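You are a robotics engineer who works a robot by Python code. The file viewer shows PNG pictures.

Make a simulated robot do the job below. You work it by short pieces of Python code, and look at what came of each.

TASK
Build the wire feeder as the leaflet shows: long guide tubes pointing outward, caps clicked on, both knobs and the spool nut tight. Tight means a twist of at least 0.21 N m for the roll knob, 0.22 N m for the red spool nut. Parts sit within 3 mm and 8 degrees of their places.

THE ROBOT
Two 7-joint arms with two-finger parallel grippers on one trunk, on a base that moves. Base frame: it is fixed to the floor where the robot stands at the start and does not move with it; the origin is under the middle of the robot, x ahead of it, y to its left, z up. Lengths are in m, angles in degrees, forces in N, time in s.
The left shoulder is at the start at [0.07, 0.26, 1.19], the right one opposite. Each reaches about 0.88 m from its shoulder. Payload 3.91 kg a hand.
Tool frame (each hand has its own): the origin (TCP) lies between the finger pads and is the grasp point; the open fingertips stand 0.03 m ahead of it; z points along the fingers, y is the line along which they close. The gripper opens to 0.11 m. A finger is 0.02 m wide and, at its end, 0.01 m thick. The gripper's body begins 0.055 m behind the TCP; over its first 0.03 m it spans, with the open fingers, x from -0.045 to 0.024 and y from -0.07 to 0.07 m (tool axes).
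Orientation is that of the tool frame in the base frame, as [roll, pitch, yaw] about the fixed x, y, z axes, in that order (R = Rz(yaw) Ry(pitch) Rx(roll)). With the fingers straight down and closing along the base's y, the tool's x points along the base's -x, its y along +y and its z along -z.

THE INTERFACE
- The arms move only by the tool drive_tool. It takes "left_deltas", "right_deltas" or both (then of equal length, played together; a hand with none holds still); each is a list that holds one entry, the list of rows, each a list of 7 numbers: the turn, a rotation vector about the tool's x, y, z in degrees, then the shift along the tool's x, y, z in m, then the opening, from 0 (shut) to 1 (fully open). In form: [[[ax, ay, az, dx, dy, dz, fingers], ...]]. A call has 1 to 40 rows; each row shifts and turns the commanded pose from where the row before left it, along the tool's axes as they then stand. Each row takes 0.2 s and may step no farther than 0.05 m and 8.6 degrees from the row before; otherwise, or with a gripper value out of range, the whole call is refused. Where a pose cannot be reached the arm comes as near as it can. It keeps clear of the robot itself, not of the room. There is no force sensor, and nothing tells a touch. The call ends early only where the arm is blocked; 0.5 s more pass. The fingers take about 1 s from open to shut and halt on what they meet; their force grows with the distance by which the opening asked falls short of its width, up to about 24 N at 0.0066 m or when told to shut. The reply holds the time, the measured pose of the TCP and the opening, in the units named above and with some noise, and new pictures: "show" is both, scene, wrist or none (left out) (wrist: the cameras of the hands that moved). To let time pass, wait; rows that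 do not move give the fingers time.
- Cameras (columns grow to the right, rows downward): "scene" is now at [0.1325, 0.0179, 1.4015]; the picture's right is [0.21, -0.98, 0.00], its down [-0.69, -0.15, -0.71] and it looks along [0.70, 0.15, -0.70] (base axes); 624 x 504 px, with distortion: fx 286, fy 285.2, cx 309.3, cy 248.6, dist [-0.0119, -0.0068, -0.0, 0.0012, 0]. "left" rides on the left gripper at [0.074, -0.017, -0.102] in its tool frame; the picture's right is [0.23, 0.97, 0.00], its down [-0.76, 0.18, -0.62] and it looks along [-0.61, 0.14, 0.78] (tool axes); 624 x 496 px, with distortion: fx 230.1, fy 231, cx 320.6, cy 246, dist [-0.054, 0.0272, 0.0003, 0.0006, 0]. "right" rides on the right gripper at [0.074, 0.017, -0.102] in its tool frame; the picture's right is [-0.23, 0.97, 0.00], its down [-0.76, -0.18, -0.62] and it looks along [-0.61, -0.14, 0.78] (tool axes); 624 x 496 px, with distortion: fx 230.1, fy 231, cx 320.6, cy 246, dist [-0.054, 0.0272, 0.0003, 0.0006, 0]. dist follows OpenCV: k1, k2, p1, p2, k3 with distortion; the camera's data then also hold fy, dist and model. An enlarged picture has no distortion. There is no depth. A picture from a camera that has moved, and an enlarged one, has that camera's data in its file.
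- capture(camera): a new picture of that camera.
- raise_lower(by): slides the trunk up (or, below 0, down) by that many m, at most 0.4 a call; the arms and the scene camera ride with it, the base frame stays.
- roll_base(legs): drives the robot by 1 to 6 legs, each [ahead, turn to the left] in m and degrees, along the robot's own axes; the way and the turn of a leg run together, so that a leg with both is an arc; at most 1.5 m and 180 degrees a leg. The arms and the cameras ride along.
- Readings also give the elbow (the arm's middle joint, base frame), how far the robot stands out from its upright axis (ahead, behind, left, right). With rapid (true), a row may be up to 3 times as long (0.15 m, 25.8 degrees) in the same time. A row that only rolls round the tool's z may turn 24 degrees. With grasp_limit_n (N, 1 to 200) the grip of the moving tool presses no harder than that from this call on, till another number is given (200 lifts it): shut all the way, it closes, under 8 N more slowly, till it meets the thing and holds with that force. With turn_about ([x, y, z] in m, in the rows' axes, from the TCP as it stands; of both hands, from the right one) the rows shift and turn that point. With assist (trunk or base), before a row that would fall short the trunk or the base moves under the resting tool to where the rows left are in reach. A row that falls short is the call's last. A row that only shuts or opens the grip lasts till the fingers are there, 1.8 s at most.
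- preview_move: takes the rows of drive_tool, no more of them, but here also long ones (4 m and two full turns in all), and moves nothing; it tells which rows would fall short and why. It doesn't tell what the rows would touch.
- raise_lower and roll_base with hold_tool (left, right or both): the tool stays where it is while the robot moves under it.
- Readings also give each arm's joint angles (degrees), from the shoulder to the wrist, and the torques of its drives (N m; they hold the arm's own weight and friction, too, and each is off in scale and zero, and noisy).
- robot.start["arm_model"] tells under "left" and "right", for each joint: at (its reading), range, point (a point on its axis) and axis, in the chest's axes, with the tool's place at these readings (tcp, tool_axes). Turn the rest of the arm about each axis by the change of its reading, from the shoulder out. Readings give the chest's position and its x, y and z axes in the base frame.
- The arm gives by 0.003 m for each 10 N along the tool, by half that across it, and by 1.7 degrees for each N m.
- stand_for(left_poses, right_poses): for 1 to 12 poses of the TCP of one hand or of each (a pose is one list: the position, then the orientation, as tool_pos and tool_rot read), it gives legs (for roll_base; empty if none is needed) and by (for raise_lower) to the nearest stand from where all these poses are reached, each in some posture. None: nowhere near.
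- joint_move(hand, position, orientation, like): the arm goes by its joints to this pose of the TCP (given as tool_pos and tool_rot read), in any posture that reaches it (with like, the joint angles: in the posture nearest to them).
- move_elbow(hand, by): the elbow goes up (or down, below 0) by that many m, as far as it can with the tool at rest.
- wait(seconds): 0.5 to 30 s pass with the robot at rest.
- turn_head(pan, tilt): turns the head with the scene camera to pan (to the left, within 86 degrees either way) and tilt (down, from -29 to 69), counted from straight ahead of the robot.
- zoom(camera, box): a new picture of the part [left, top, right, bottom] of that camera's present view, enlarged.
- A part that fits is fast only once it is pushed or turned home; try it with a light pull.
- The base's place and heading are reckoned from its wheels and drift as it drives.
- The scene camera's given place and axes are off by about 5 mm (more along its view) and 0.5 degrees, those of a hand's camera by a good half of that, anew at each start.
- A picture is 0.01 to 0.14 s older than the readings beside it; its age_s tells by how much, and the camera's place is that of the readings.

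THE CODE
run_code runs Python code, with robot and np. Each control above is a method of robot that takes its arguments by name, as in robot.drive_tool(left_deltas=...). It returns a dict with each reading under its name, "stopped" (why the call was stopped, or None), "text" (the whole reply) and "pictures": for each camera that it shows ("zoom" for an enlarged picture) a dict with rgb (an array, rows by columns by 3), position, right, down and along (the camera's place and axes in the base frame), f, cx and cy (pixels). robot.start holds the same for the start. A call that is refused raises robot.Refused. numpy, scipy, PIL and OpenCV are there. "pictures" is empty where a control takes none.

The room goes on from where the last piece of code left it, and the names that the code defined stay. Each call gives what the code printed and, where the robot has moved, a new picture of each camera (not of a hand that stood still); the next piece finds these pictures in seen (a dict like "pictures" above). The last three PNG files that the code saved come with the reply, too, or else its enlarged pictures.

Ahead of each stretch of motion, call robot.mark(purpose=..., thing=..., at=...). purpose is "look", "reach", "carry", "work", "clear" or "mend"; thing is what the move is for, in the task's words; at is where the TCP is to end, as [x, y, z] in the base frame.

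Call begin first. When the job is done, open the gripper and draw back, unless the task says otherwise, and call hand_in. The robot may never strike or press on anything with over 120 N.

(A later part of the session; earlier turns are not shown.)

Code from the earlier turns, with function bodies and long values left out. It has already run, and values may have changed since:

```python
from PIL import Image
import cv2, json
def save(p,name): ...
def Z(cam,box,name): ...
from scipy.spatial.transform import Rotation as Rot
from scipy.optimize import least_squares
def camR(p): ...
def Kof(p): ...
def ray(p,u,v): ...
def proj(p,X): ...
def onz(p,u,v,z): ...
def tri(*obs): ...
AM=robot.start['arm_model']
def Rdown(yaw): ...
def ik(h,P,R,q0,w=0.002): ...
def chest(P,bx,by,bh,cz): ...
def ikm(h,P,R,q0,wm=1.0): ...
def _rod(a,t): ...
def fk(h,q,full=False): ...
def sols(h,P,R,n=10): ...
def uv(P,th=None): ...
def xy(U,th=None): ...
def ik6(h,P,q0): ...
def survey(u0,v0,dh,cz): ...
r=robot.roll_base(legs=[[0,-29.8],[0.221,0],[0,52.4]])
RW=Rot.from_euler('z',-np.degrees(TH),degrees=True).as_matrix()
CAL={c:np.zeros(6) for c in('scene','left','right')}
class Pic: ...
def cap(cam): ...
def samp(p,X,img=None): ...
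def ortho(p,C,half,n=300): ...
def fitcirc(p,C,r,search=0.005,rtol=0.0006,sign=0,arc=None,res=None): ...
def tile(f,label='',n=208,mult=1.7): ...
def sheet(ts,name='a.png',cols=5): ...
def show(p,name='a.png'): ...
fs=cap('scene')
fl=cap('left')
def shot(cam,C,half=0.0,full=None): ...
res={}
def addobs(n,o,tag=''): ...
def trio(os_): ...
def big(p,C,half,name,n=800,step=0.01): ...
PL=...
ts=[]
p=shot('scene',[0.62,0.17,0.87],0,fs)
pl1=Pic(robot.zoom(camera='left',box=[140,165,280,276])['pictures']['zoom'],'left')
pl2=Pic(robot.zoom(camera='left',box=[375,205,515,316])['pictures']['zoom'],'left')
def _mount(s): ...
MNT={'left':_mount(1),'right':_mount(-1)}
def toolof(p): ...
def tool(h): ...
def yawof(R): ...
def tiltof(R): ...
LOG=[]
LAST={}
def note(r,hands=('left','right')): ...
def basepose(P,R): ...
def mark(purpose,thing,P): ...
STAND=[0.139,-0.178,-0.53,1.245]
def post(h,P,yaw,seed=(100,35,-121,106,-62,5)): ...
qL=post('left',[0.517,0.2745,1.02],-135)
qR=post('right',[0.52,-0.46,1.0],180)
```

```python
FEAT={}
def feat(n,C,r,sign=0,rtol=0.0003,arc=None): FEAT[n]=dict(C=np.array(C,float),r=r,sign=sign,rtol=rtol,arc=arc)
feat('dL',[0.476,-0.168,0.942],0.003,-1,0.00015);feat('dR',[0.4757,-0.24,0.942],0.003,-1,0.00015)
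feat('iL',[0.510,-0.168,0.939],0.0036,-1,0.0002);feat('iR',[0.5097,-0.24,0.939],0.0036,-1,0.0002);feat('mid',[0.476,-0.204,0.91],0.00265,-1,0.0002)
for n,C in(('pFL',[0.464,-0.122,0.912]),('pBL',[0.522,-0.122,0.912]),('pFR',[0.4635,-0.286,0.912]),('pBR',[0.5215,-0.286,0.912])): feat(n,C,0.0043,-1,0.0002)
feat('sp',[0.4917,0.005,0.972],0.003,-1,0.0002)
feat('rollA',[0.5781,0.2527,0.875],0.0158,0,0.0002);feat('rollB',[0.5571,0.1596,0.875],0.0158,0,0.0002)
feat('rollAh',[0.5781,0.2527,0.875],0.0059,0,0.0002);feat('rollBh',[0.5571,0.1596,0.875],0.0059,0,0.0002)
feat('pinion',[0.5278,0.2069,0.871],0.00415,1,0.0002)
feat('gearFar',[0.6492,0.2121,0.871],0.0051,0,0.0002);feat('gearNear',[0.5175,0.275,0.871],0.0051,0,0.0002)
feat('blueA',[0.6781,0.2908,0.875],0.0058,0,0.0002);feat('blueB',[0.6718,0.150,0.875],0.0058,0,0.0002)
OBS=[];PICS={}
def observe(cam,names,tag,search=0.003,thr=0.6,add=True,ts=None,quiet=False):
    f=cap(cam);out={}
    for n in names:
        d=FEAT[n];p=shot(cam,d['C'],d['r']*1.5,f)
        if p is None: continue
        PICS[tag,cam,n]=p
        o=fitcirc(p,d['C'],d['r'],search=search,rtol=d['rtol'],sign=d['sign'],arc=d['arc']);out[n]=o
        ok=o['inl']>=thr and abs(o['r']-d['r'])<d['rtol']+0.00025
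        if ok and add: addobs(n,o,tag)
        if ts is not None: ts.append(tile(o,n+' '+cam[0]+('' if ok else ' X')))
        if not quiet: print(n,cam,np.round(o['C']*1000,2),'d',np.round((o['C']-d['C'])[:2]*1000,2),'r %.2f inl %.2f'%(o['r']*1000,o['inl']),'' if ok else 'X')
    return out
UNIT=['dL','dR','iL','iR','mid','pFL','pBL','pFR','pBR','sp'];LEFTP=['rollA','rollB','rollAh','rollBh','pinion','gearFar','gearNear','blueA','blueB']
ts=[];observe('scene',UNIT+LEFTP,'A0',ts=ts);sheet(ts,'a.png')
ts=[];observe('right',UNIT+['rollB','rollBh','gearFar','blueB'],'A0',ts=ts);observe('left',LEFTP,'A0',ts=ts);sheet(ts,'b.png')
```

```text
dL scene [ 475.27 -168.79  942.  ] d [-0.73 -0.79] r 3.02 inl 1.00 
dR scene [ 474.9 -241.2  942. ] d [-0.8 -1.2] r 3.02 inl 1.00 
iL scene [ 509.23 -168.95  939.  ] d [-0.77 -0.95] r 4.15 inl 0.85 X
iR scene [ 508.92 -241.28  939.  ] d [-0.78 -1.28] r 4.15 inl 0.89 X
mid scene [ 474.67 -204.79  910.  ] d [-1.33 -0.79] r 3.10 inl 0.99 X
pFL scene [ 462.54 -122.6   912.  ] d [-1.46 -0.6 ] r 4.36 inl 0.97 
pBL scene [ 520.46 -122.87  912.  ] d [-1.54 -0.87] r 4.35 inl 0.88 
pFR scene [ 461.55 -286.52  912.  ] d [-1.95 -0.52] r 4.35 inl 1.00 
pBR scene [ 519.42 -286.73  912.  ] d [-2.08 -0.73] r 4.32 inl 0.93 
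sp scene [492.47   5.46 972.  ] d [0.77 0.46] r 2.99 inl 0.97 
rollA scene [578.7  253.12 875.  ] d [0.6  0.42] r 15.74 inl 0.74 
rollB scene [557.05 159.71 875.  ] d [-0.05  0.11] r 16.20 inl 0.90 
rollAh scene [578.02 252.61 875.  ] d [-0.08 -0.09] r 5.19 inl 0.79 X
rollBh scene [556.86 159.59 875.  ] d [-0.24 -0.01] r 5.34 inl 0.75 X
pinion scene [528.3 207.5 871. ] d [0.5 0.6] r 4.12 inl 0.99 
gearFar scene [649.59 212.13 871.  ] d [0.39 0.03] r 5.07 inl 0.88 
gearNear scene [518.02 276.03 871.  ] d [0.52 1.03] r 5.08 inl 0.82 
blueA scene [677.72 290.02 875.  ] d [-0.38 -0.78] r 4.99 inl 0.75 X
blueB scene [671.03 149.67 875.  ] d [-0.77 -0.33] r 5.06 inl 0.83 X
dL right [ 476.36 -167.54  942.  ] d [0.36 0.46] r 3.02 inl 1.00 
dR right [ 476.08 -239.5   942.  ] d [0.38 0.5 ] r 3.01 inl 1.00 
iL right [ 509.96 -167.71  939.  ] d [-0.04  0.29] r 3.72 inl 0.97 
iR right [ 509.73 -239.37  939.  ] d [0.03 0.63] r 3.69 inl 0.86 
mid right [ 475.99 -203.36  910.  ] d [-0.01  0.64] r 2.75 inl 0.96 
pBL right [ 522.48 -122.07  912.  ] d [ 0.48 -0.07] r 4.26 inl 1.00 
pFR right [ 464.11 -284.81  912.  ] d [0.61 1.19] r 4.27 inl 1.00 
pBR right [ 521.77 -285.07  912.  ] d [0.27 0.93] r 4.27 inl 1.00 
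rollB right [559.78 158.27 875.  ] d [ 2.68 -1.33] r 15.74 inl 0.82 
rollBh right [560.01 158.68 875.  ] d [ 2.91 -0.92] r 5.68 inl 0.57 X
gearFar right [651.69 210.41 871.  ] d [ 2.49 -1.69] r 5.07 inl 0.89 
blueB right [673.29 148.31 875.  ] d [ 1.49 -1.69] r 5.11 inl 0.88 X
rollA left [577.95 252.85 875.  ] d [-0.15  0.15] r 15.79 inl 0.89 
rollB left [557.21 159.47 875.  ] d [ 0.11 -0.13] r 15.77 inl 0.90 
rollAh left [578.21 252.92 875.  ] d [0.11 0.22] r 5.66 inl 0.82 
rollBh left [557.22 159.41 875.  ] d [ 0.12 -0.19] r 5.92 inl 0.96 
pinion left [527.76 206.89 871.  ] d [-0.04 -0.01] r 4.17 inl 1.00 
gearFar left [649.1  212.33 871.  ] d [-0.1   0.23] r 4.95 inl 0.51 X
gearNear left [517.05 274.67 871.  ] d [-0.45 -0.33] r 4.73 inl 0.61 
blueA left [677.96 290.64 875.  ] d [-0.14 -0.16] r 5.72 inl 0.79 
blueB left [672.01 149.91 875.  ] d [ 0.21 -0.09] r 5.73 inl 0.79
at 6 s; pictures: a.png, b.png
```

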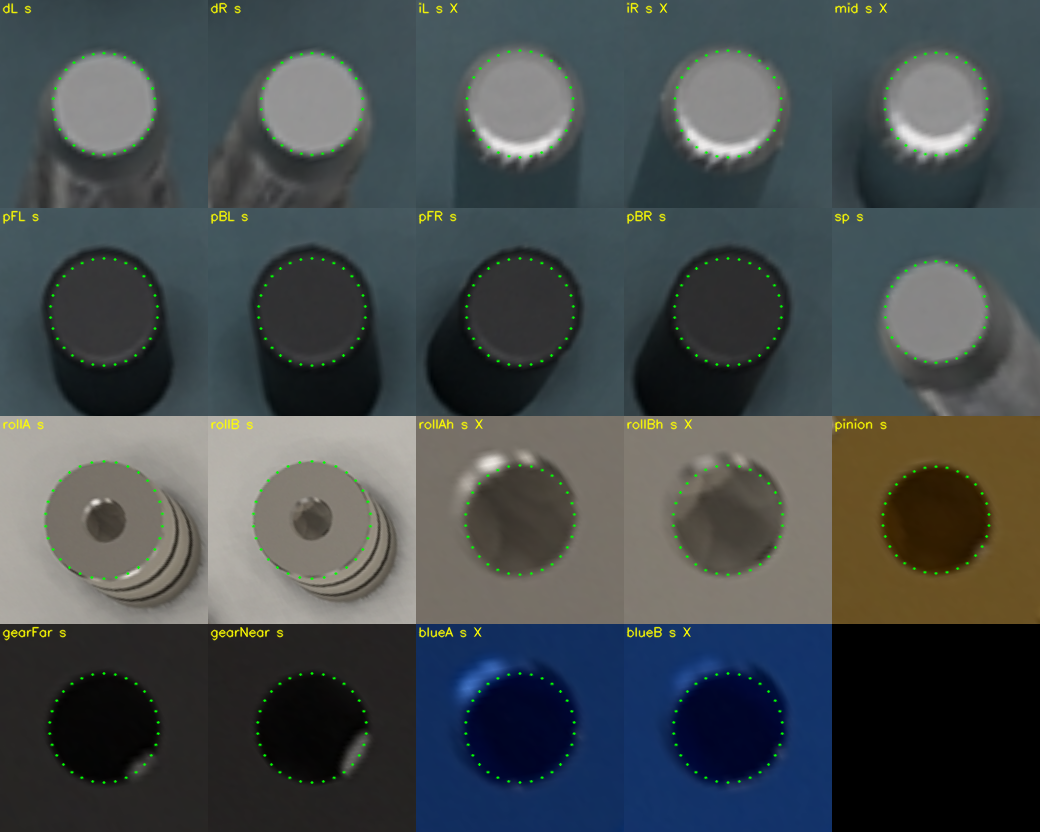

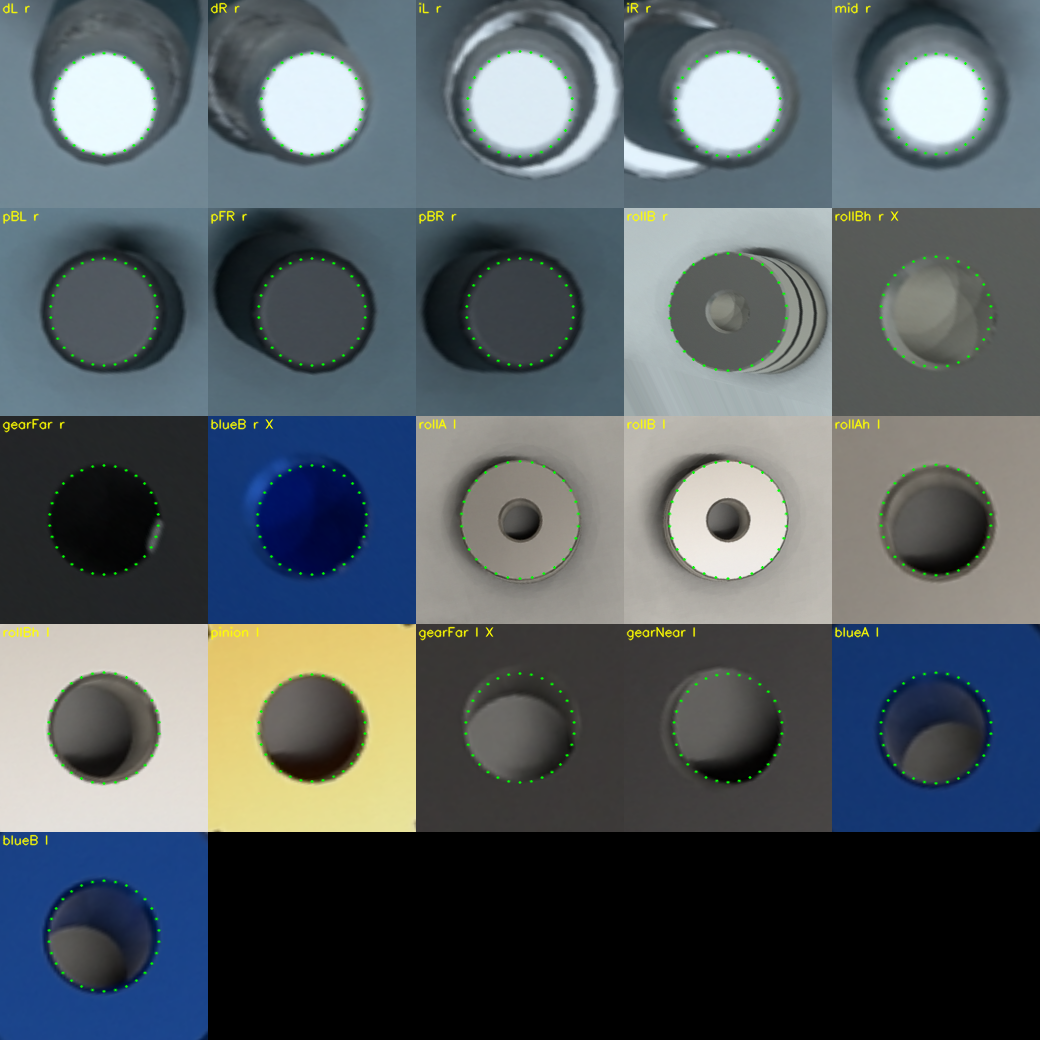

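```python
OBS=[o for o in OBS if (o['n'],o['cam']) not in(('rollB','scene'),('gearNear','left'),('rollAh','left'))]
Pg=[0.5175,0.275,0.985]
mark('reach','big gear',Pg)
r=robot.raise_lower(by=0.055); note(r)
observe('right',UNIT+['rollB','gearFar'],'A1',quiet=True);observe('left',['rollA','rollB','rollBh','pinion','blueA','blueB'],'A1',quiet=True);observe('scene',['dL','dR','pFL','pBL','pFR','pBR','sp','pinion','gearFar','gearNear'],'A1',quiet=True)
q,e,m=post('left',Pg,-135);print(q,e,m)
pos,ori=basepose(Pg,Rdown(-135))
try:
    r=robot.joint_move(hand='left',position=pos,orientation=ori,like=[float(x) for x in q]); note(r)
except robot.Refused as ex: print('refused',ex)
```

```text
left P [ 609.4   247.16 1257.18] yaw -0.52 tilt [-0.08 -0.09] w 0.11 
   q [-22.3, 144.0, 26.7, 98.5, -72.8, 46.6, 129.8] tq [14.15, 9.43, 4.08, -5.65, -0.22, 0.09, -0.02]
right P [ 593.02 -198.18 1231.8 ] yaw -0.61 tilt [-0.17 -0.06] w 0.11 
   q [140.8, 1.0, -114.5, 96.8, -59.8, 47.7, -172.4] tq [14.7, 6.08, 2.79, -6.01, -0.18, 0.52, -0.27]
[ 123.5591   70.4233 -132.4918  125.5487  -75.3204    2.6876    6.9536] 0.00507972286160897 8.679616488653906
left P [517.85 274.77 985.94] yaw -135.07 tilt [-0.03 -0.01] w 0.11 
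   q [120.3, 70.8, -127.7, 125.3, -77.3, 2.8, 7.2] tq [11.64, -7.47, 6.23, -0.78, -0.22, -0.1, 0.02]
right P [ 592.68 -198.05 1233.22] yaw -0.57 tilt [0.03 0.06] w 0.11 
   q [140.8, 1.1, -114.2, 96.6, -60.3, 47.8, -172.7] tq [13.26, 6.1, 3.11, -5.92, -0.1, 0.38, -0.16]
at 12 s; pictures: scene, right, left, 161_zoom.png, 162_zoom.png, 163_zoom.png
```

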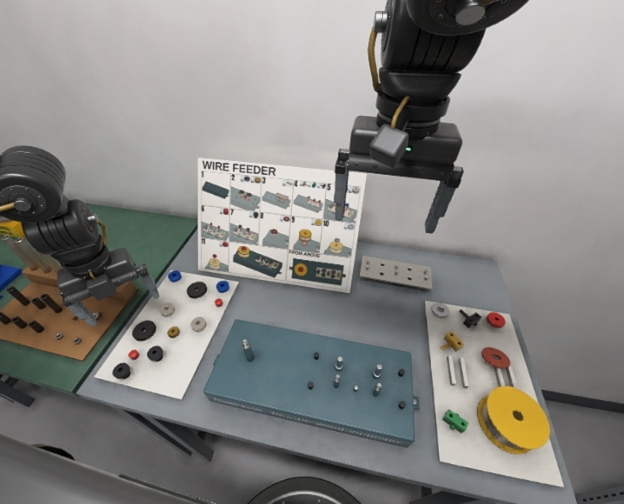

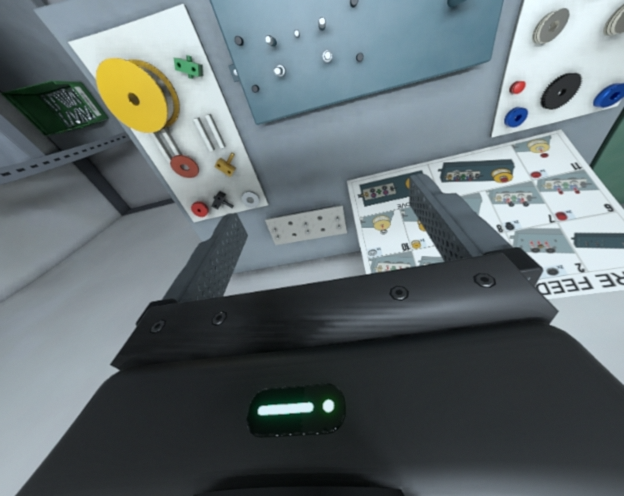

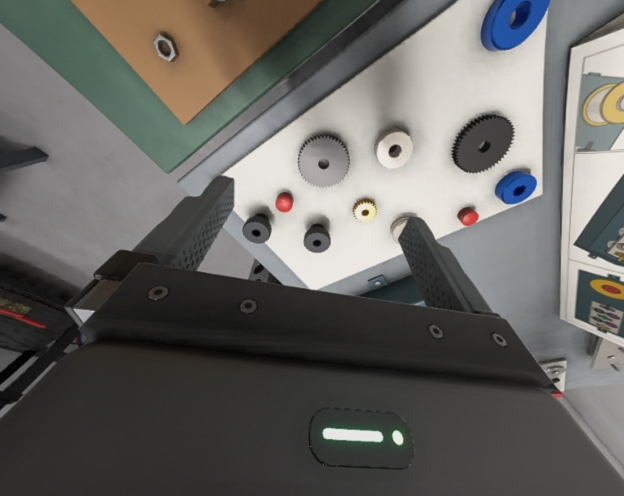

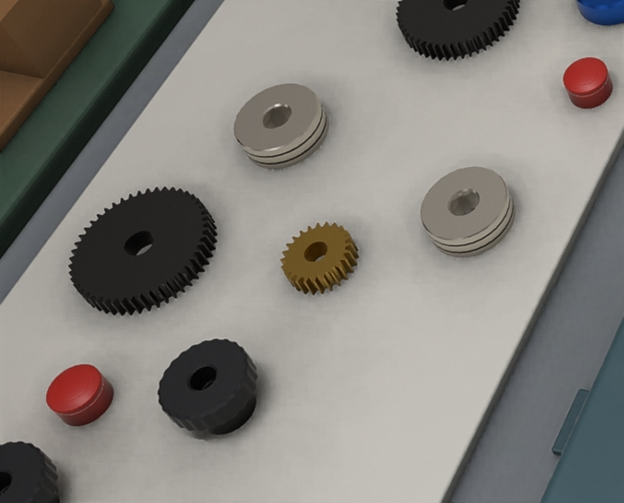

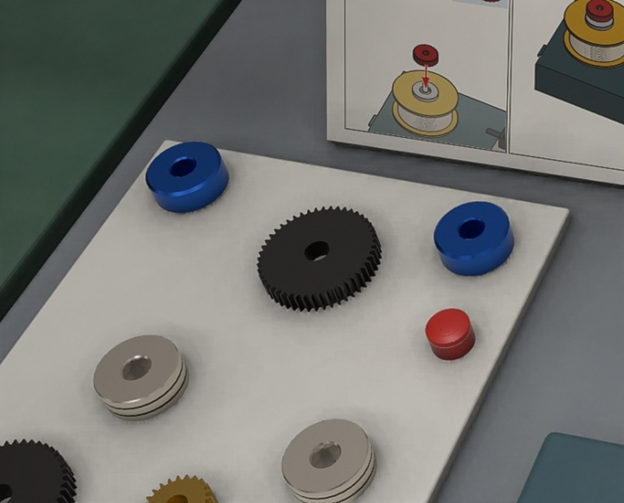

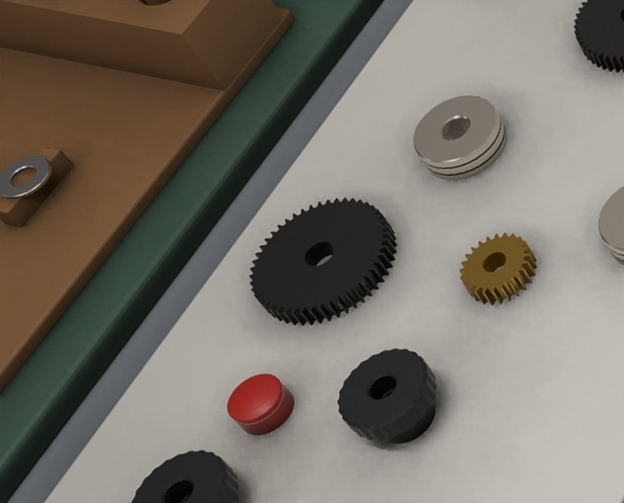

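```python
observe('right',UNIT+['rollB','gearFar'],'A2',quiet=True)
Pr=[0.52,-0.46,1.0]
mark('reach','plate (waiting place, clear of the left hand)',Pr)
q,e,m=post('right',Pr,180);print(q,e,m)
pos,ori=basepose(Pr,Rdown(180))
try:
    r=robot.joint_move(hand='right',position=pos,orientation=ori,like=[float(x) for x in q]); note(r)
except robot.Refused as ex: print('refused',ex)
ts=[];observe('right',UNIT,'A3',ts=ts,search=0.005);observe('left',LEFTP,'A3',ts=ts,search=0.005);sheet(ts,'a.png')
```

```text
[ 117.565    40.3934 -125.8706  137.123   -63.4905    2.1478    0.1114] 0.008159094309242236 6.87700486604956
left P [517.77 274.68 986.02] yaw -134.97 tilt [-0.01 -0.02] w 0.11 
   q [120.0, 70.8, -127.8, 125.2, -77.0, 2.5, 7.2] tq [11.68, -7.28, 6.04, -0.96, -0.17, -0.07, 0.03]
right P [ 519.91 -460.9  1000.92] yaw 179.92 tilt [ 0.2  -0.06] w 0.11 
   q [117.1, 40.9, -125.2, 136.7, -64.3, 2.2, -0.4] tq [13.11, -2.26, 3.96, -0.86, -0.19, 0.3, -0.2]
dL right [ 480.77 -173.26  942.  ] d [ 4.77 -5.26] r 2.80 inl 0.31 X
dR right [ 478.69 -241.74  942.  ] d [ 2.99 -1.74] r 2.99 inl 1.00 
iL right [ 513.27 -171.19  939.  ] d [ 3.27 -3.19] r 3.61 inl 0.32 X
iR right [ 512.84 -242.49  939.  ] d [ 3.14 -2.49] r 3.78 inl 0.46 X
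mid right [ 480.68 -208.36  910.  ] d [ 4.68 -4.36] r 2.76 inl 0.40 X
pFL right [ 463.2  -125.57  912.  ] d [-0.8  -3.57] r 4.06 inl 0.42 X
pBL right [ 526.13 -126.5   912.  ] d [ 4.13 -4.5 ] r 4.28 inl 0.57 X
pFR right [ 467.7  -290.03  912.  ] d [ 4.2  -4.03] r 4.48 inl 0.64 
pBR right [ 525.63 -290.28  912.  ] d [ 4.13 -4.28] r 4.49 inl 0.64 
rollA left [582.46 251.94 875.  ] d [ 4.36 -0.76] r 15.88 inl 1.00 
rollB left [561.49 161.83 875.  ] d [4.39 2.23] r 15.69 inl 0.36 X
rollAh left [582.47 251.9  875.  ] d [ 4.37 -0.8 ] r 5.99 inl 0.93 
rollBh left [555.53 154.39 875.  ] d [-1.57 -5.21] r 5.83 inl 0.22 X
pinion left [532.   205.77 871.  ] d [ 4.2  -1.13] r 4.23 inl 1.00 
gearFar left [654.69 211.12 871.  ] d [ 5.49 -0.98] r 5.29 inl 0.83 
gearNear left [521.25 274.56 871.  ] d [ 3.75 -0.44] r 5.26 inl 0.81 
blueA left [683.24 290.28 875.  ] d [ 5.14 -0.52] r 6.02 inl 0.83 
blueB left [676.89 149.37 875.  ] d [ 5.09 -0.63] r 5.22 inl 0.75 X
at 16 s; pictures: scene, right, a.png
```

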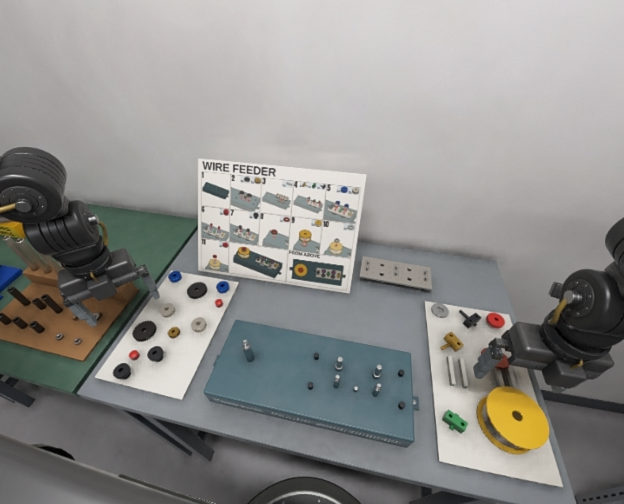

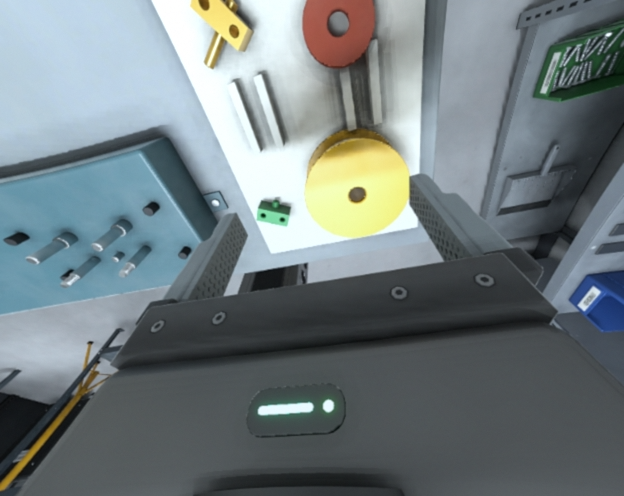

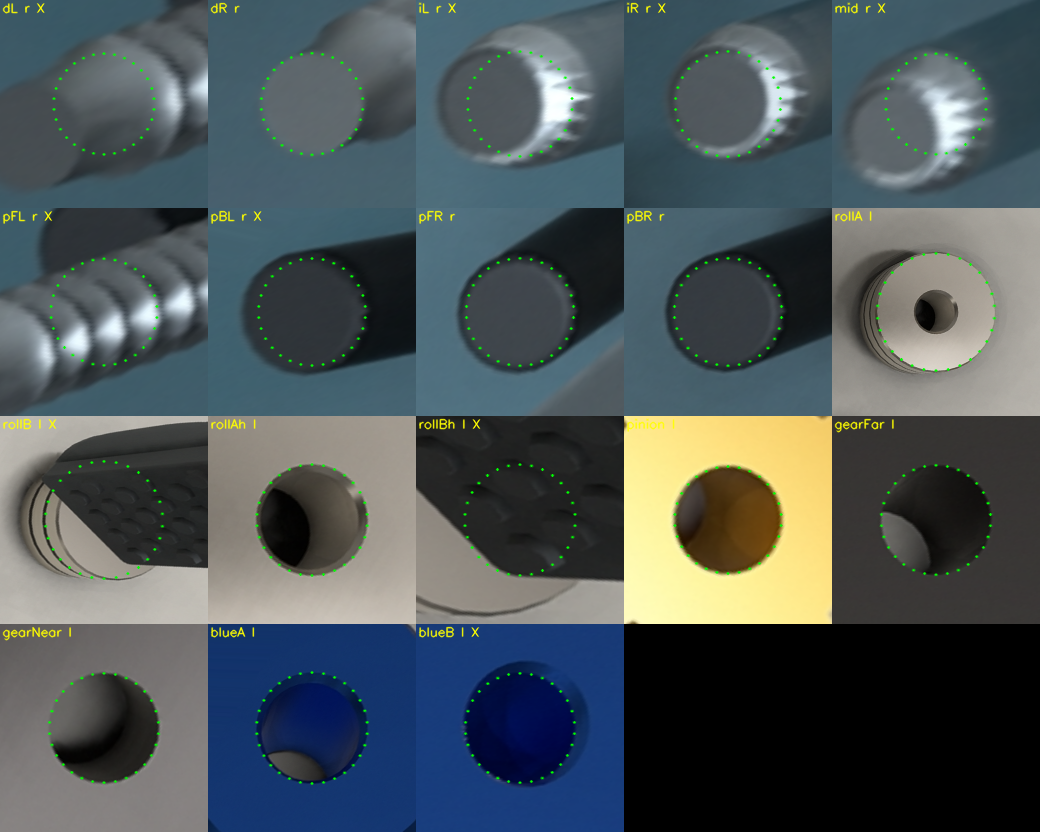

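```python
TIES=[('dL','dR'),('iL','iR'),('pFL','pBL'),('pFL','pFR'),('pFL','pBR'),('rollA','rollB'),('rollA','rollAh'),('rollA','rollBh'),('gearFar','gearNear'),('blueA','blueB')]
def BA(obs=None,pose_sig=0.0,verbose=True,apply=True):
    obs=OBS if obs is None else obs
    names=sorted({o['n'] for o in obs});cams=['scene','left','right'];idx={n:i for i,n in enumerate(names)}
    keys=sorted({(o['cam'],o['tag']) for o in obs}); kx={k:i for i,k in enumerate(keys)}
    R0=np.array([o['R0'] for o in obs]);t0=np.array([o['t0'] for o in obs]);d=np.array([o['d'] for o in obs]);ci=np.array([cams.index(o['cam']) for o in obs]);fi=np.array([idx[o['n']] for o in obs]);ki=np.array([kx[o['cam'],o['tag']] for o in obs])
    X0=np.array([FEAT[n]['C'] for n in names]);nf=len(names)
    sig=np.array([[0.009]*3+[0.005,0.005,0.007],[0.005]*3+[0.003,0.003,0.004],[0.005]*3+[0.003,0.003,0.004]])
    def parts(x):
        c=x[:18].reshape(3,6)*1e-3;X=X0+x[18:18+3*nf].reshape(-1,3)*1e-3; dp=x[18+3*nf:].reshape(-1,6)*1e-3 if pose_sig else np.zeros((len(keys),6))
        Rc=Rot.from_rotvec(c[:,:3]).as_matrix(); R=Rot.from_rotvec(dp[:,:3]).as_matrix()[ki]@R0@Rc[ci];t=t0+np.einsum('nij,nj->ni',R0,c[ci,3:])+dp[ki,3:]
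        D=np.einsum('nij,nj->ni',R,d);v=X[fi]-t;e=v-D*(v*D).sum(1)[:,None]
        return c,X,dp,e,np.linalg.norm(v,axis=1)
    def f(x):
        c,X,dp,e,dist=parts(x); s=0.00008+0.0003*dist; e=e/s[:,None]; n=np.linalg.norm(e,axis=1)+1e-9; e=e*(np.sqrt(4*np.log1p(n*n/4))/n)[:,None]
        out=[e.ravel(),(c/sig).ravel(),((X-X0)/0.02).ravel(),[(X[idx[a],2]-X[idx[b],2])/0.0001 for a,b in TIES if a in idx and b in idx]]
        if pose_sig: out.append((dp/([pose_sig*2]*3+[pose_sig]*3)).ravel())
        return np.concatenate(out)
    x=np.r_[np.array([CAL[c] for c in cams]).ravel()*1e3,np.zeros(3*nf+(6*len(keys) if pose_sig else 0))]
    s=least_squares(f,x,max_nfev=60);c,X,dp,e,dist=parts(s.x); cov=np.linalg.inv(s.jac.T@s.jac); sd=np.sqrt(np.diag(cov))
    if verbose:
        for i,k in enumerate(cams): print(k,'deg',np.round(np.degrees(c[i,:3]),2),'mm',np.round(c[i,3:]*1e3,2),'sd',np.round(sd[6*i+3:6*i+6],2))
        for k in keys:
            m=ki==kx[k];print(k,m.sum(),'mean',np.round(e[m].mean(0)*1e3,2),'rms %.2f max %.2f'%(np.sqrt((e[m]**2).sum(1).mean())*1e3,np.linalg.norm(e[m],axis=1).max()*1e3),np.round(dp[kx[k]]*1e3,2) if pose_sig else '')
        for n in names: print(n,np.round(X[idx[n]]*1e3,2),np.round(sd[18+3*idx[n]:21+3*idx[n]],2))
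    if apply:
        for i,k in enumerate(cams): CAL[k]=c[i].copy()
        for n in names: FEAT[n]['C']=X[idx[n]].copy()
    return e
e=BA()
for l in LOG: print(l['h'],np.round(l['R'].T@(l['Pm']-l['P'])*1e3,2),np.round(Rot.from_matrix(l['R'].T@l['Rm']).as_rotvec(degrees=True),2))
ts=[];observe('right',UNIT,'A3',ts=ts,search=0.0015,add=False);sheet(ts,'a.png')
```

```text
scene deg [ 0.24 -0.17 -0.27] mm [2.64 0.11 1.93] sd [1.45 1.81 1.58]
left deg [ 0.36 -0.07 -0.14] mm [-0.77  2.77  3.45] sd [0.74 1.46 1.75]
right deg [-0.16  0.49 -0.05] mm [-3.95  1.52 -0.47] sd [0.7  1.37 1.69]
('left', 'A0') 6 mean [0.14 0.04 0.03] rms 0.19 max 0.27 
('left', 'A1') 6 mean [-0.17 -0.05 -0.02] rms 0.26 max 0.39 
('left', 'A3') 6 mean [-0.01 -0.   -0.01] rms 0.10 max 0.19 
('right', 'A0') 10 mean [-0.16 -0.18 -0.02] rms 0.40 max 0.95 
('right', 'A1') 11 mean [ 0.84  1.15 -0.03] rms 1.51 max 1.78 
('right', 'A2') 10 mean [-0.05 -0.11 -0.15] rms 0.55 max 1.58 
('right', 'A3') 3 mean [-0.01 -0.    0.  ] rms 0.10 max 0.12 
('scene', 'A0') 11 mean [0.04 0.05 0.04] rms 0.13 max 0.20 
('scene', 'A1') 10 mean [-0.04 -0.06 -0.04] rms 0.13 max 0.21 
blueA [678.8  289.12 876.66] [0.56 0.44 2.22]
blueB [673.38 149.24 876.66] [0.59 0.57 2.22]
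dL [ 477.68 -170.15  944.41] [0.25 0.54 2.2 ]
dR [ 477.86 -241.97  944.4 ] [0.29 0.43 2.2 ]
gearFar [650.97 211.07 872.21] [0.39 0.34 2.12]
gearNear [519.07 273.5  872.22] [0.29 0.36 2.12]
iL [ 510.89 -169.68  929.47] [0.31 0.61 8.87]
iR [ 511.11 -243.53  929.47] [0.32 1.47 8.87]
mid [ 476.15 -206.53  898.58] [ 1.42  0.87 12.9 ]
pBL [ 523.57 -124.03  912.6 ] [0.22 0.57 2.23]
pBR [ 523.73 -287.62  912.57] [0.22 0.3  2.23]
pFL [ 465.69 -124.13  912.59] [0.28 0.65 2.23]
pFR [ 465.81 -287.65  912.59] [0.34 0.34 2.23]
pinion [529.85 205.58 871.87] [0.28 0.33 2.12]
rollA [579.65 251.31 876.29] [0.29 0.31 2.11]
rollAh [579.58 251.21 876.29] [0.34 0.36 2.11]
rollB [559.35 158.45 876.3 ] [0.35 0.39 2.11]
rollBh [559.34 158.37 876.29] [0.38 0.41 2.11]
sp [496.03   4.79 969.92] [2.58 1.99 5.56]
left [ 1.51  0.32 -0.22] [-0.09  0.02  0.08]
right [ 0.13 -1.28  1.  ] [-0.06 -0.07 -0.01]
left [ 0.86 -0.34  0.74] [-0.01  0.13  0.03]
right [-0.51 -0.67  0.72] [0.06 0.03 0.03]
left [ 0.79 -0.27  0.72] [0.01 0.12 0.03]
right [ 0.17 -0.69  0.52] [-0.04 -0.    0.02]
dL right [ 478.17 -171.44  944.41] d [ 0.49 -1.29] r 2.53 inl 0.36 X
dR right [ 478.01 -242.03  944.4 ] d [ 0.15 -0.06] r 2.94 inl 1.00 
iL right [ 512.37 -168.8   929.47] d [1.47 0.87] r 3.18 inl 0.33 X
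iR right [ 512.67 -242.43  929.47] d [1.56 1.1 ] r 3.61 inl 0.39 X
mid right [ 475.42 -208.07  898.58] d [-0.73 -1.54] r 1.92 inl 0.35 X
pFL right [ 465.43 -125.09  912.59] d [-0.26 -0.96] r 4.45 inl 0.56 X
pBL right [ 523.6  -125.55  912.6 ] d [ 0.03 -1.52] r 4.26 inl 0.61 
pFR right [ 465.64 -287.59  912.59] d [-0.16  0.07] r 4.49 inl 0.71 
pBR right [ 523.74 -287.68  912.57] d [ 0.01 -0.06] r 4.48 inl 0.71
at 16 s; pictures: a.png
```

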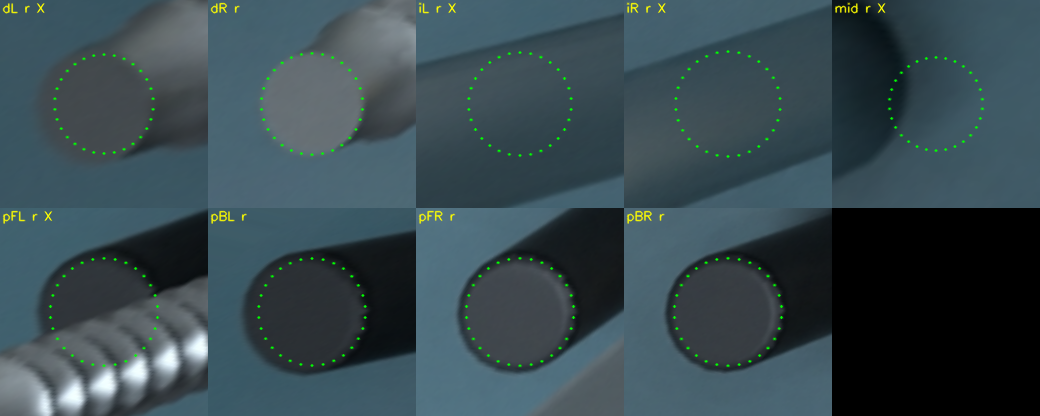

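```python
def intool(p,u,v,zt,cal=None):
    Rm,tm=MNT[p.cam];d=CAL[p.cam] if cal is None else cal
    R=Rm@Rot.from_rotvec(d[:3]).as_matrix();t=tm+Rm@d[3:6];D=R@p.dirc(u,v);return t+D*(zt-t[2])/D[2]
def zb(cam,box): return Pic(robot.zoom(camera=cam,box=box)['pictures']['zoom'],cam)
for p,pts in((pl1,[(421,64),(423,188)]),(pl2,[(160,56),(100,156)])):
    for u,v in pts: print(intool(p,u,v,0.03,np.zeros(6))*1e3,intool(p,u,v,0.03)*1e3)
fl1=zb('left',[180,165,284,248]);fl2=zb('left',[365,200,469,283]);fr1=zb('right',[180,200,284,283]);fr2=zb('right',[370,160,474,243])
def enh(p): 
    a=p.rgb.astype(float);return (255*(a/255)**0.6).astype(np.uint8)
Image.fromarray(np.hstack([enh(fl1),enh(fl2)])).save('a.png');Image.fromarray(np.hstack([enh(fr1),enh(fr2)])).save('b.png')
```

```text
[ 10.5225 -55.619   30.    ] [  7.3901 -55.4694  30.    ]
[ -9.1038 -55.4266  30.    ] [-11.9937 -55.2234  30.    ]
[ 9.9638 60.5334 30.    ] [ 7.1859 59.3985 30.    ]
[-10.0006  59.8514  30.    ] [-12.4685  58.6863  30.    ]
at 16 s; pictures: a.png, b.png
```

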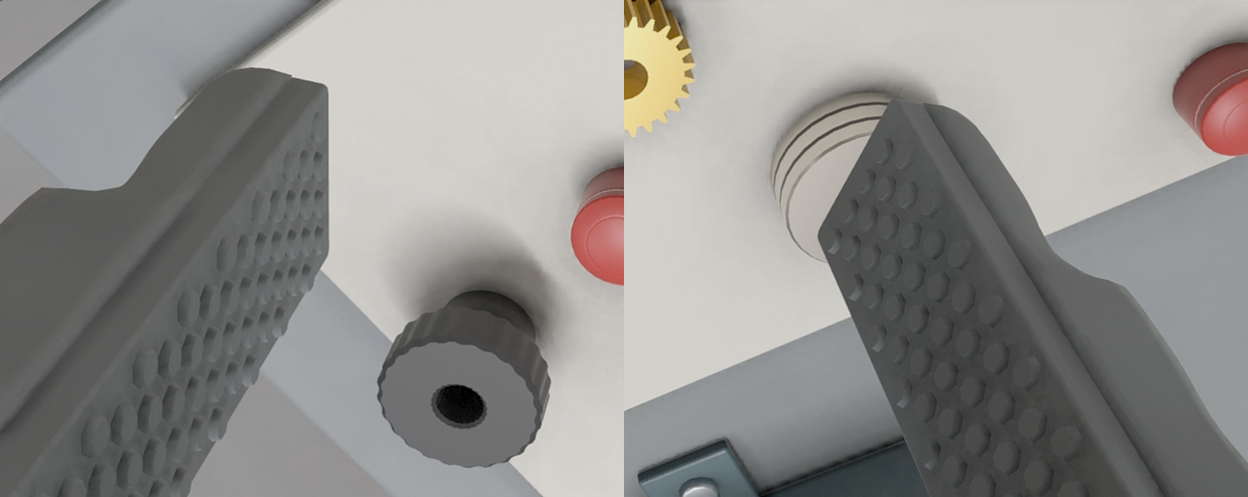

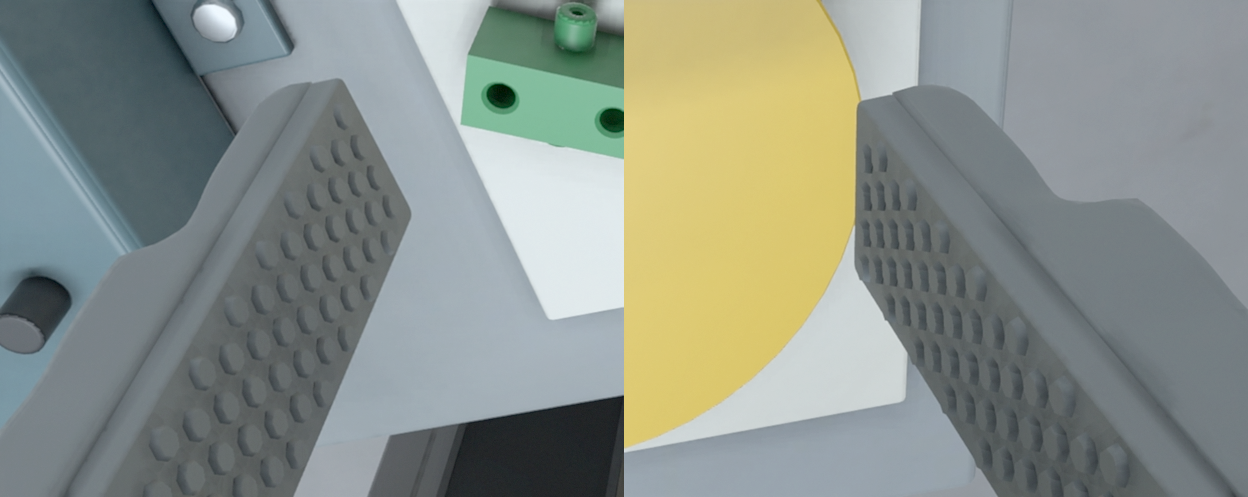

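```python
TIPS=[('left',fl1.dirc(329,85),1,-1),('left',fl1.dirc(328,259),-1,-1),('left',fl2.dirc(268,98),1,1),('left',fl2.dirc(193,234),-1,1),
      ('right',fr1.dirc(342,77),1,-1),('right',fr1.dirc(412,215),-1,-1),('right',fr2.dirc(233,100),1,1),('right',fr2.dirc(231,274),-1,1)]
DP={}
def BA(obs=None,verbose=True,apply=True,sr=0.0015,st=0.0004,feats=None):
    obs=OBS if obs is None else obs
    names=sorted({o['n'] for o in obs});cams=['scene','left','right'];idx={n:i for i,n in enumerate(names)}
    keys=sorted({(o['cam'],o['tag']) for o in obs}); kx={k:i for i,k in enumerate(keys)}
    R0=np.array([o['R0'] for o in obs]);t0=np.array([o['t0'] for o in obs]);d=np.array([o['d'] for o in obs]);ci=np.array([cams.index(o['cam']) for o in obs]);fi=np.array([idx[o['n']] for o in obs]);ki=np.array([kx[o['cam'],o['tag']] for o in obs])
    X0=np.array([FEAT[n]['C'] for n in names]);nf=len(names)
    sig=np.array([[0.009]*3+[0.005,0.005,0.007],[0.005]*3+[0.003,0.003,0.004],[0.005]*3+[0.003,0.003,0.004]])
    ks=np.array([[sr*(0.4 if k[0]=='scene' else 1)]*3+[st]*3 for k in keys])
    def parts(x):
        c=x[:18].reshape(3,6)*1e-3;g=x[18:21]*1e-3;X=X0+x[21:21+3*nf].reshape(-1,3)*1e-3; dp=x[21+3*nf:].reshape(-1,6)*1e-3
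        Rc=Rot.from_rotvec(c[:,:3]).as_matrix(); R=Rot.from_rotvec(dp[:,:3]).as_matrix()[ki]@R0@Rc[ci];t=t0+np.einsum('nij,nj->ni',R0,c[ci,3:])+dp[ki,3:]
        D=np.einsum('nij,nj->ni',R,d);v=X[fi]-t;e=v-D*(v*D).sum(1)[:,None]
        et=[]
        for h,dd,sx,sy in TIPS:
            i=cams.index(h);Rm,tm=MNT[h];Dd=Rm@Rc[i]@dd;vv=np.array([sx*(0.01+g[0]),sy*(0.0555+g[1]),0.03+g[2]])-tm-Rm@c[i,3:];et.append(vv-Dd*(vv@Dd))
        return c,g,X,dp,e,np.linalg.norm(v,axis=1),np.array(et)
    def f(x):
        c,g,X,dp,e,dist,et=parts(x); s=0.00005+0.0002*dist; e=e/s[:,None]; n=np.linalg.norm(e,axis=1)+1e-9; e=e*(np.sqrt(4*np.log1p(n*n/4))/n)[:,None]
        return np.concatenate([e.ravel(),(c/sig).ravel(),((X-X0)/0.01).ravel(),[(X[idx[a],2]-X[idx[b],2])/0.0001 for a,b in TIES if a in idx and b in idx],(dp/ks).ravel(),et.ravel()/0.0004,g/[0.0005,0.001,0.0007]])
    x=np.r_[np.array([CAL[c] for c in cams]).ravel()*1e3,np.zeros(3+3*nf+6*len(keys))]
    s=least_squares(f,x,max_nfev=40);c,g,X,dp,e,dist,et=parts(s.x); cov=np.linalg.inv(s.jac.T@s.jac); sd=np.sqrt(np.diag(cov))
    if verbose:
        for i,k in enumerate(cams): print(k,'deg',np.round(np.degrees(c[i,:3]),2),'mm',np.round(c[i,3:]*1e3,2),'sd',np.round(sd[6*i+3:6*i+6],2))
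        print('tip',g*1e3,'res',np.round(np.linalg.norm(et,axis=1)*1e3,2))
        for k in keys:
            m=ki==kx[k];print(k,m.sum(),'rms %.2f max %.2f'%(np.sqrt((e[m]**2).sum(1).mean())*1e3,np.linalg.norm(e[m],axis=1).max()*1e3),'dp deg',np.round(np.degrees(dp[kx[k],:3]),2),'mm',np.round(dp[kx[k],3:]*1e3,2))
        for n in names:
            if feats is None or n in feats: print(n,np.round(X[idx[n]]*1e3,2),np.round(sd[21+3*idx[n]:24+3*idx[n]],2))
    if apply:
        for i,k in enumerate(cams): CAL[k]=c[i].copy()
        for n in names: FEAT[n]['C']=X[idx[n]].copy()
        for k in keys: DP[k]=dp[kx[k]].copy()
    return e
FEAT['iL']['C'][2]=FEAT['iR']['C'][2]=0.94;FEAT['mid']['C'][2]=0.91
for n in('iL','iR','mid'):
    o=fitcirc(PICS['A0','scene',n],FEAT[n]['C'],0.0041 if n!='mid' else 0.0031,search=0.004,rtol=0.0001,sign=-1);addobs(n,o,'A0')
e=BA()
```

```text
scene deg [ 0.2   0.03 -0.33] mm [0.25 0.84 1.95] sd [1.   1.31 0.96]
left deg [-0.06  0.    0.06] mm [-1.92 -0.98  3.5 ] sd [0.51 0.55 0.97]
right deg [ 0.04  0.12 -0.2 ] mm [-0.74  1.85  0.42] sd [0.34 0.52 0.96]
tip [-0.0932  0.4423 -0.2537] res [0.23 0.1  0.12 0.39 0.03 0.3  0.11 0.38]
('left', 'A0') 6 rms 0.04 max 0.07 dp deg [ 0.04 -0.01  0.04] mm [-0.05  0.14  0.28]
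('left', 'A1') 6 rms 0.19 max 0.44 dp deg [ 0.02  0.05 -0.03] mm [-0.17 -0.01  0.09]
('left', 'A3') 6 rms 0.05 max 0.10 dp deg [-0.    0.02  0.03] mm [ 0.2  -0.21 -0.49]
('right', 'A0') 10 rms 0.05 max 0.08 dp deg [-0.03  0.03  0.02] mm [-0.26 -0.67  0.69]
('right', 'A1') 11 rms 0.06 max 0.12 dp deg [ 0.06 -0.07  0.01] mm [ 0.3   0.46 -0.15]
('right', 'A2') 10 rms 0.03 max 0.06 dp deg [-0.06  0.02 -0.01] mm [ 0.05  0.04 -0.24]
('right', 'A3') 3 rms 0.09 max 0.13 dp deg [ 0.01 -0.   -0.04] mm [-0.07  0.24 -0.11]
('scene', 'A0') 14 rms 0.09 max 0.24 dp deg [ 0. -0. -0.] mm [-0.   -0.05  0.04]
('scene', 'A1') 10 rms 0.04 max 0.07 dp deg [-0.  0.  0.] mm [ 0.    0.04 -0.05]
blueA [680.04 289.86 872.66] [0.61 0.56 1.09]
blueB [674.05 149.22 872.66] [0.55 0.59 1.09]
dL [ 477.04 -169.81  943.45] [0.32 0.35 1.06]
dR [ 477.04 -241.8   943.46] [0.36 0.34 1.05]
gearFar [651.59 211.57 869.23] [0.48 0.47 0.96]
gearNear [519.32 274.44 869.21] [0.44 0.47 0.95]
iL [ 510.69 -169.84  940.85] [0.31 0.34 1.09]
iR [ 510.74 -241.52  940.85] [0.34 0.33 1.09]
mid [ 476.81 -205.68  911.46] [0.36 0.36 1.07]
pBL [ 523.   -123.88  911.48] [0.32 0.37 1.02]
pBR [ 523.   -287.79  911.44] [0.37 0.35 1.02]
pFL [ 464.94 -123.86  911.47] [0.34 0.4  1.02]
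pFR [ 464.94 -287.78  911.46] [0.4  0.36 1.03]
pinion [529.98 206.21 869.19] [0.42 0.43 0.97]
rollA [580.05 252.04 873.16] [0.43 0.45 0.93]
rollAh [580.   251.98 873.16] [0.44 0.46 0.93]
rollB [559.34 158.89 873.15] [0.42 0.44 0.92]
rollBh [559.37 158.85 873.16] [0.43 0.45 0.93]
sp [494.56   4.55 970.5 ] [1.77 1.33 3.58]
at 16 s; pictures: none, as the robot has not moved
```

```python
def withdp(p,tag):
    import copy
    q=copy.copy(p);d=DP.get((p.cam,tag))
    if d is not None:
        q.R0=Rot.from_rotvec(d[:3]).as_matrix()@p.R0; q.t0=p.t0+d[3:]+(p.R0-q.R0)@CAL[p.cam][3:]
    return q
def unwrap(p,C,r,z0,z1,side=1,n=300,span=75,w=200):
    R,t=p.pose();a0=np.arctan2(t[1]-C[1],t[0]-C[0])+(0 if side>0 else np.pi)
    A,Zz=np.meshgrid(a0+np.radians(np.linspace(-span,span,w)),np.linspace(z1,z0,n))
    im=samp(p,np.stack([C[0]+r*np.cos(A),C[1]+r*np.sin(A),Zz],-1)).clip(0,255)
    im=(255*(im/255)**0.6).astype(np.uint8).copy()
    for z in np.arange(np.ceil(z0*1000),np.floor(z1*1000)+1):
        i=int(round((z1-z/1000)/(z1-z0)*(n-1)));L=10 if z%5==0 else 4;cv2.line(im,(0,i),(L,i),(255,0,0),1);cv2.line(im,(w//2-L//2,i),(w//2+L//2,i),(255,0,0),1)
        if z%5==0: cv2.putText(im,'%d'%z,(12,i+4),0,0.4,(255,0,0),1,cv2.LINE_AA)
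    return im
G=lambda tag,cam,n: withdp(PICS[tag,cam,n],tag)
C_=lambda n: FEAT[n]['C']
ts=[unwrap(G('A1','scene','gearNear'),C_('gearNear'),0.025,0.853,0.878),unwrap(G('A0','scene','rollB'),C_('rollB'),0.0166,0.853,0.878),unwrap(G('A3','left','gearNear'),C_('gearNear'),0.0052,0.853,0.878,-1),unwrap(G('A3','left','rollAh'),C_('rollA'),0.0052,0.853,0.878,-1),unwrap(G('A0','scene','blueB'),C_('blueB'),0.0166,0.853,0.878)]
sheet(ts,'a.png')
ts=[unwrap(G('A0','scene','dR'),C_('dR'),0.005,0.895,0.947,n=520),unwrap(G('A0','scene','iR'),C_('iR'),0.005,0.895,0.947,n=520),unwrap(G('A0','scene','iR'),C_('iR'),0.007,0.895,0.947,n=520),unwrap(G('A3','right','dR'),C_('dR'),0.005,0.895,0.947,n=520),unwrap(G('A3','right','pBR'),C_('pBR'),0.005,0.895,0.947,n=520)]
sheet(ts,'b.png')
show(PICS['A3','right','dR'],'c.png')
```

```text
at 16 s; pictures: a.png, b.png, c.png
```

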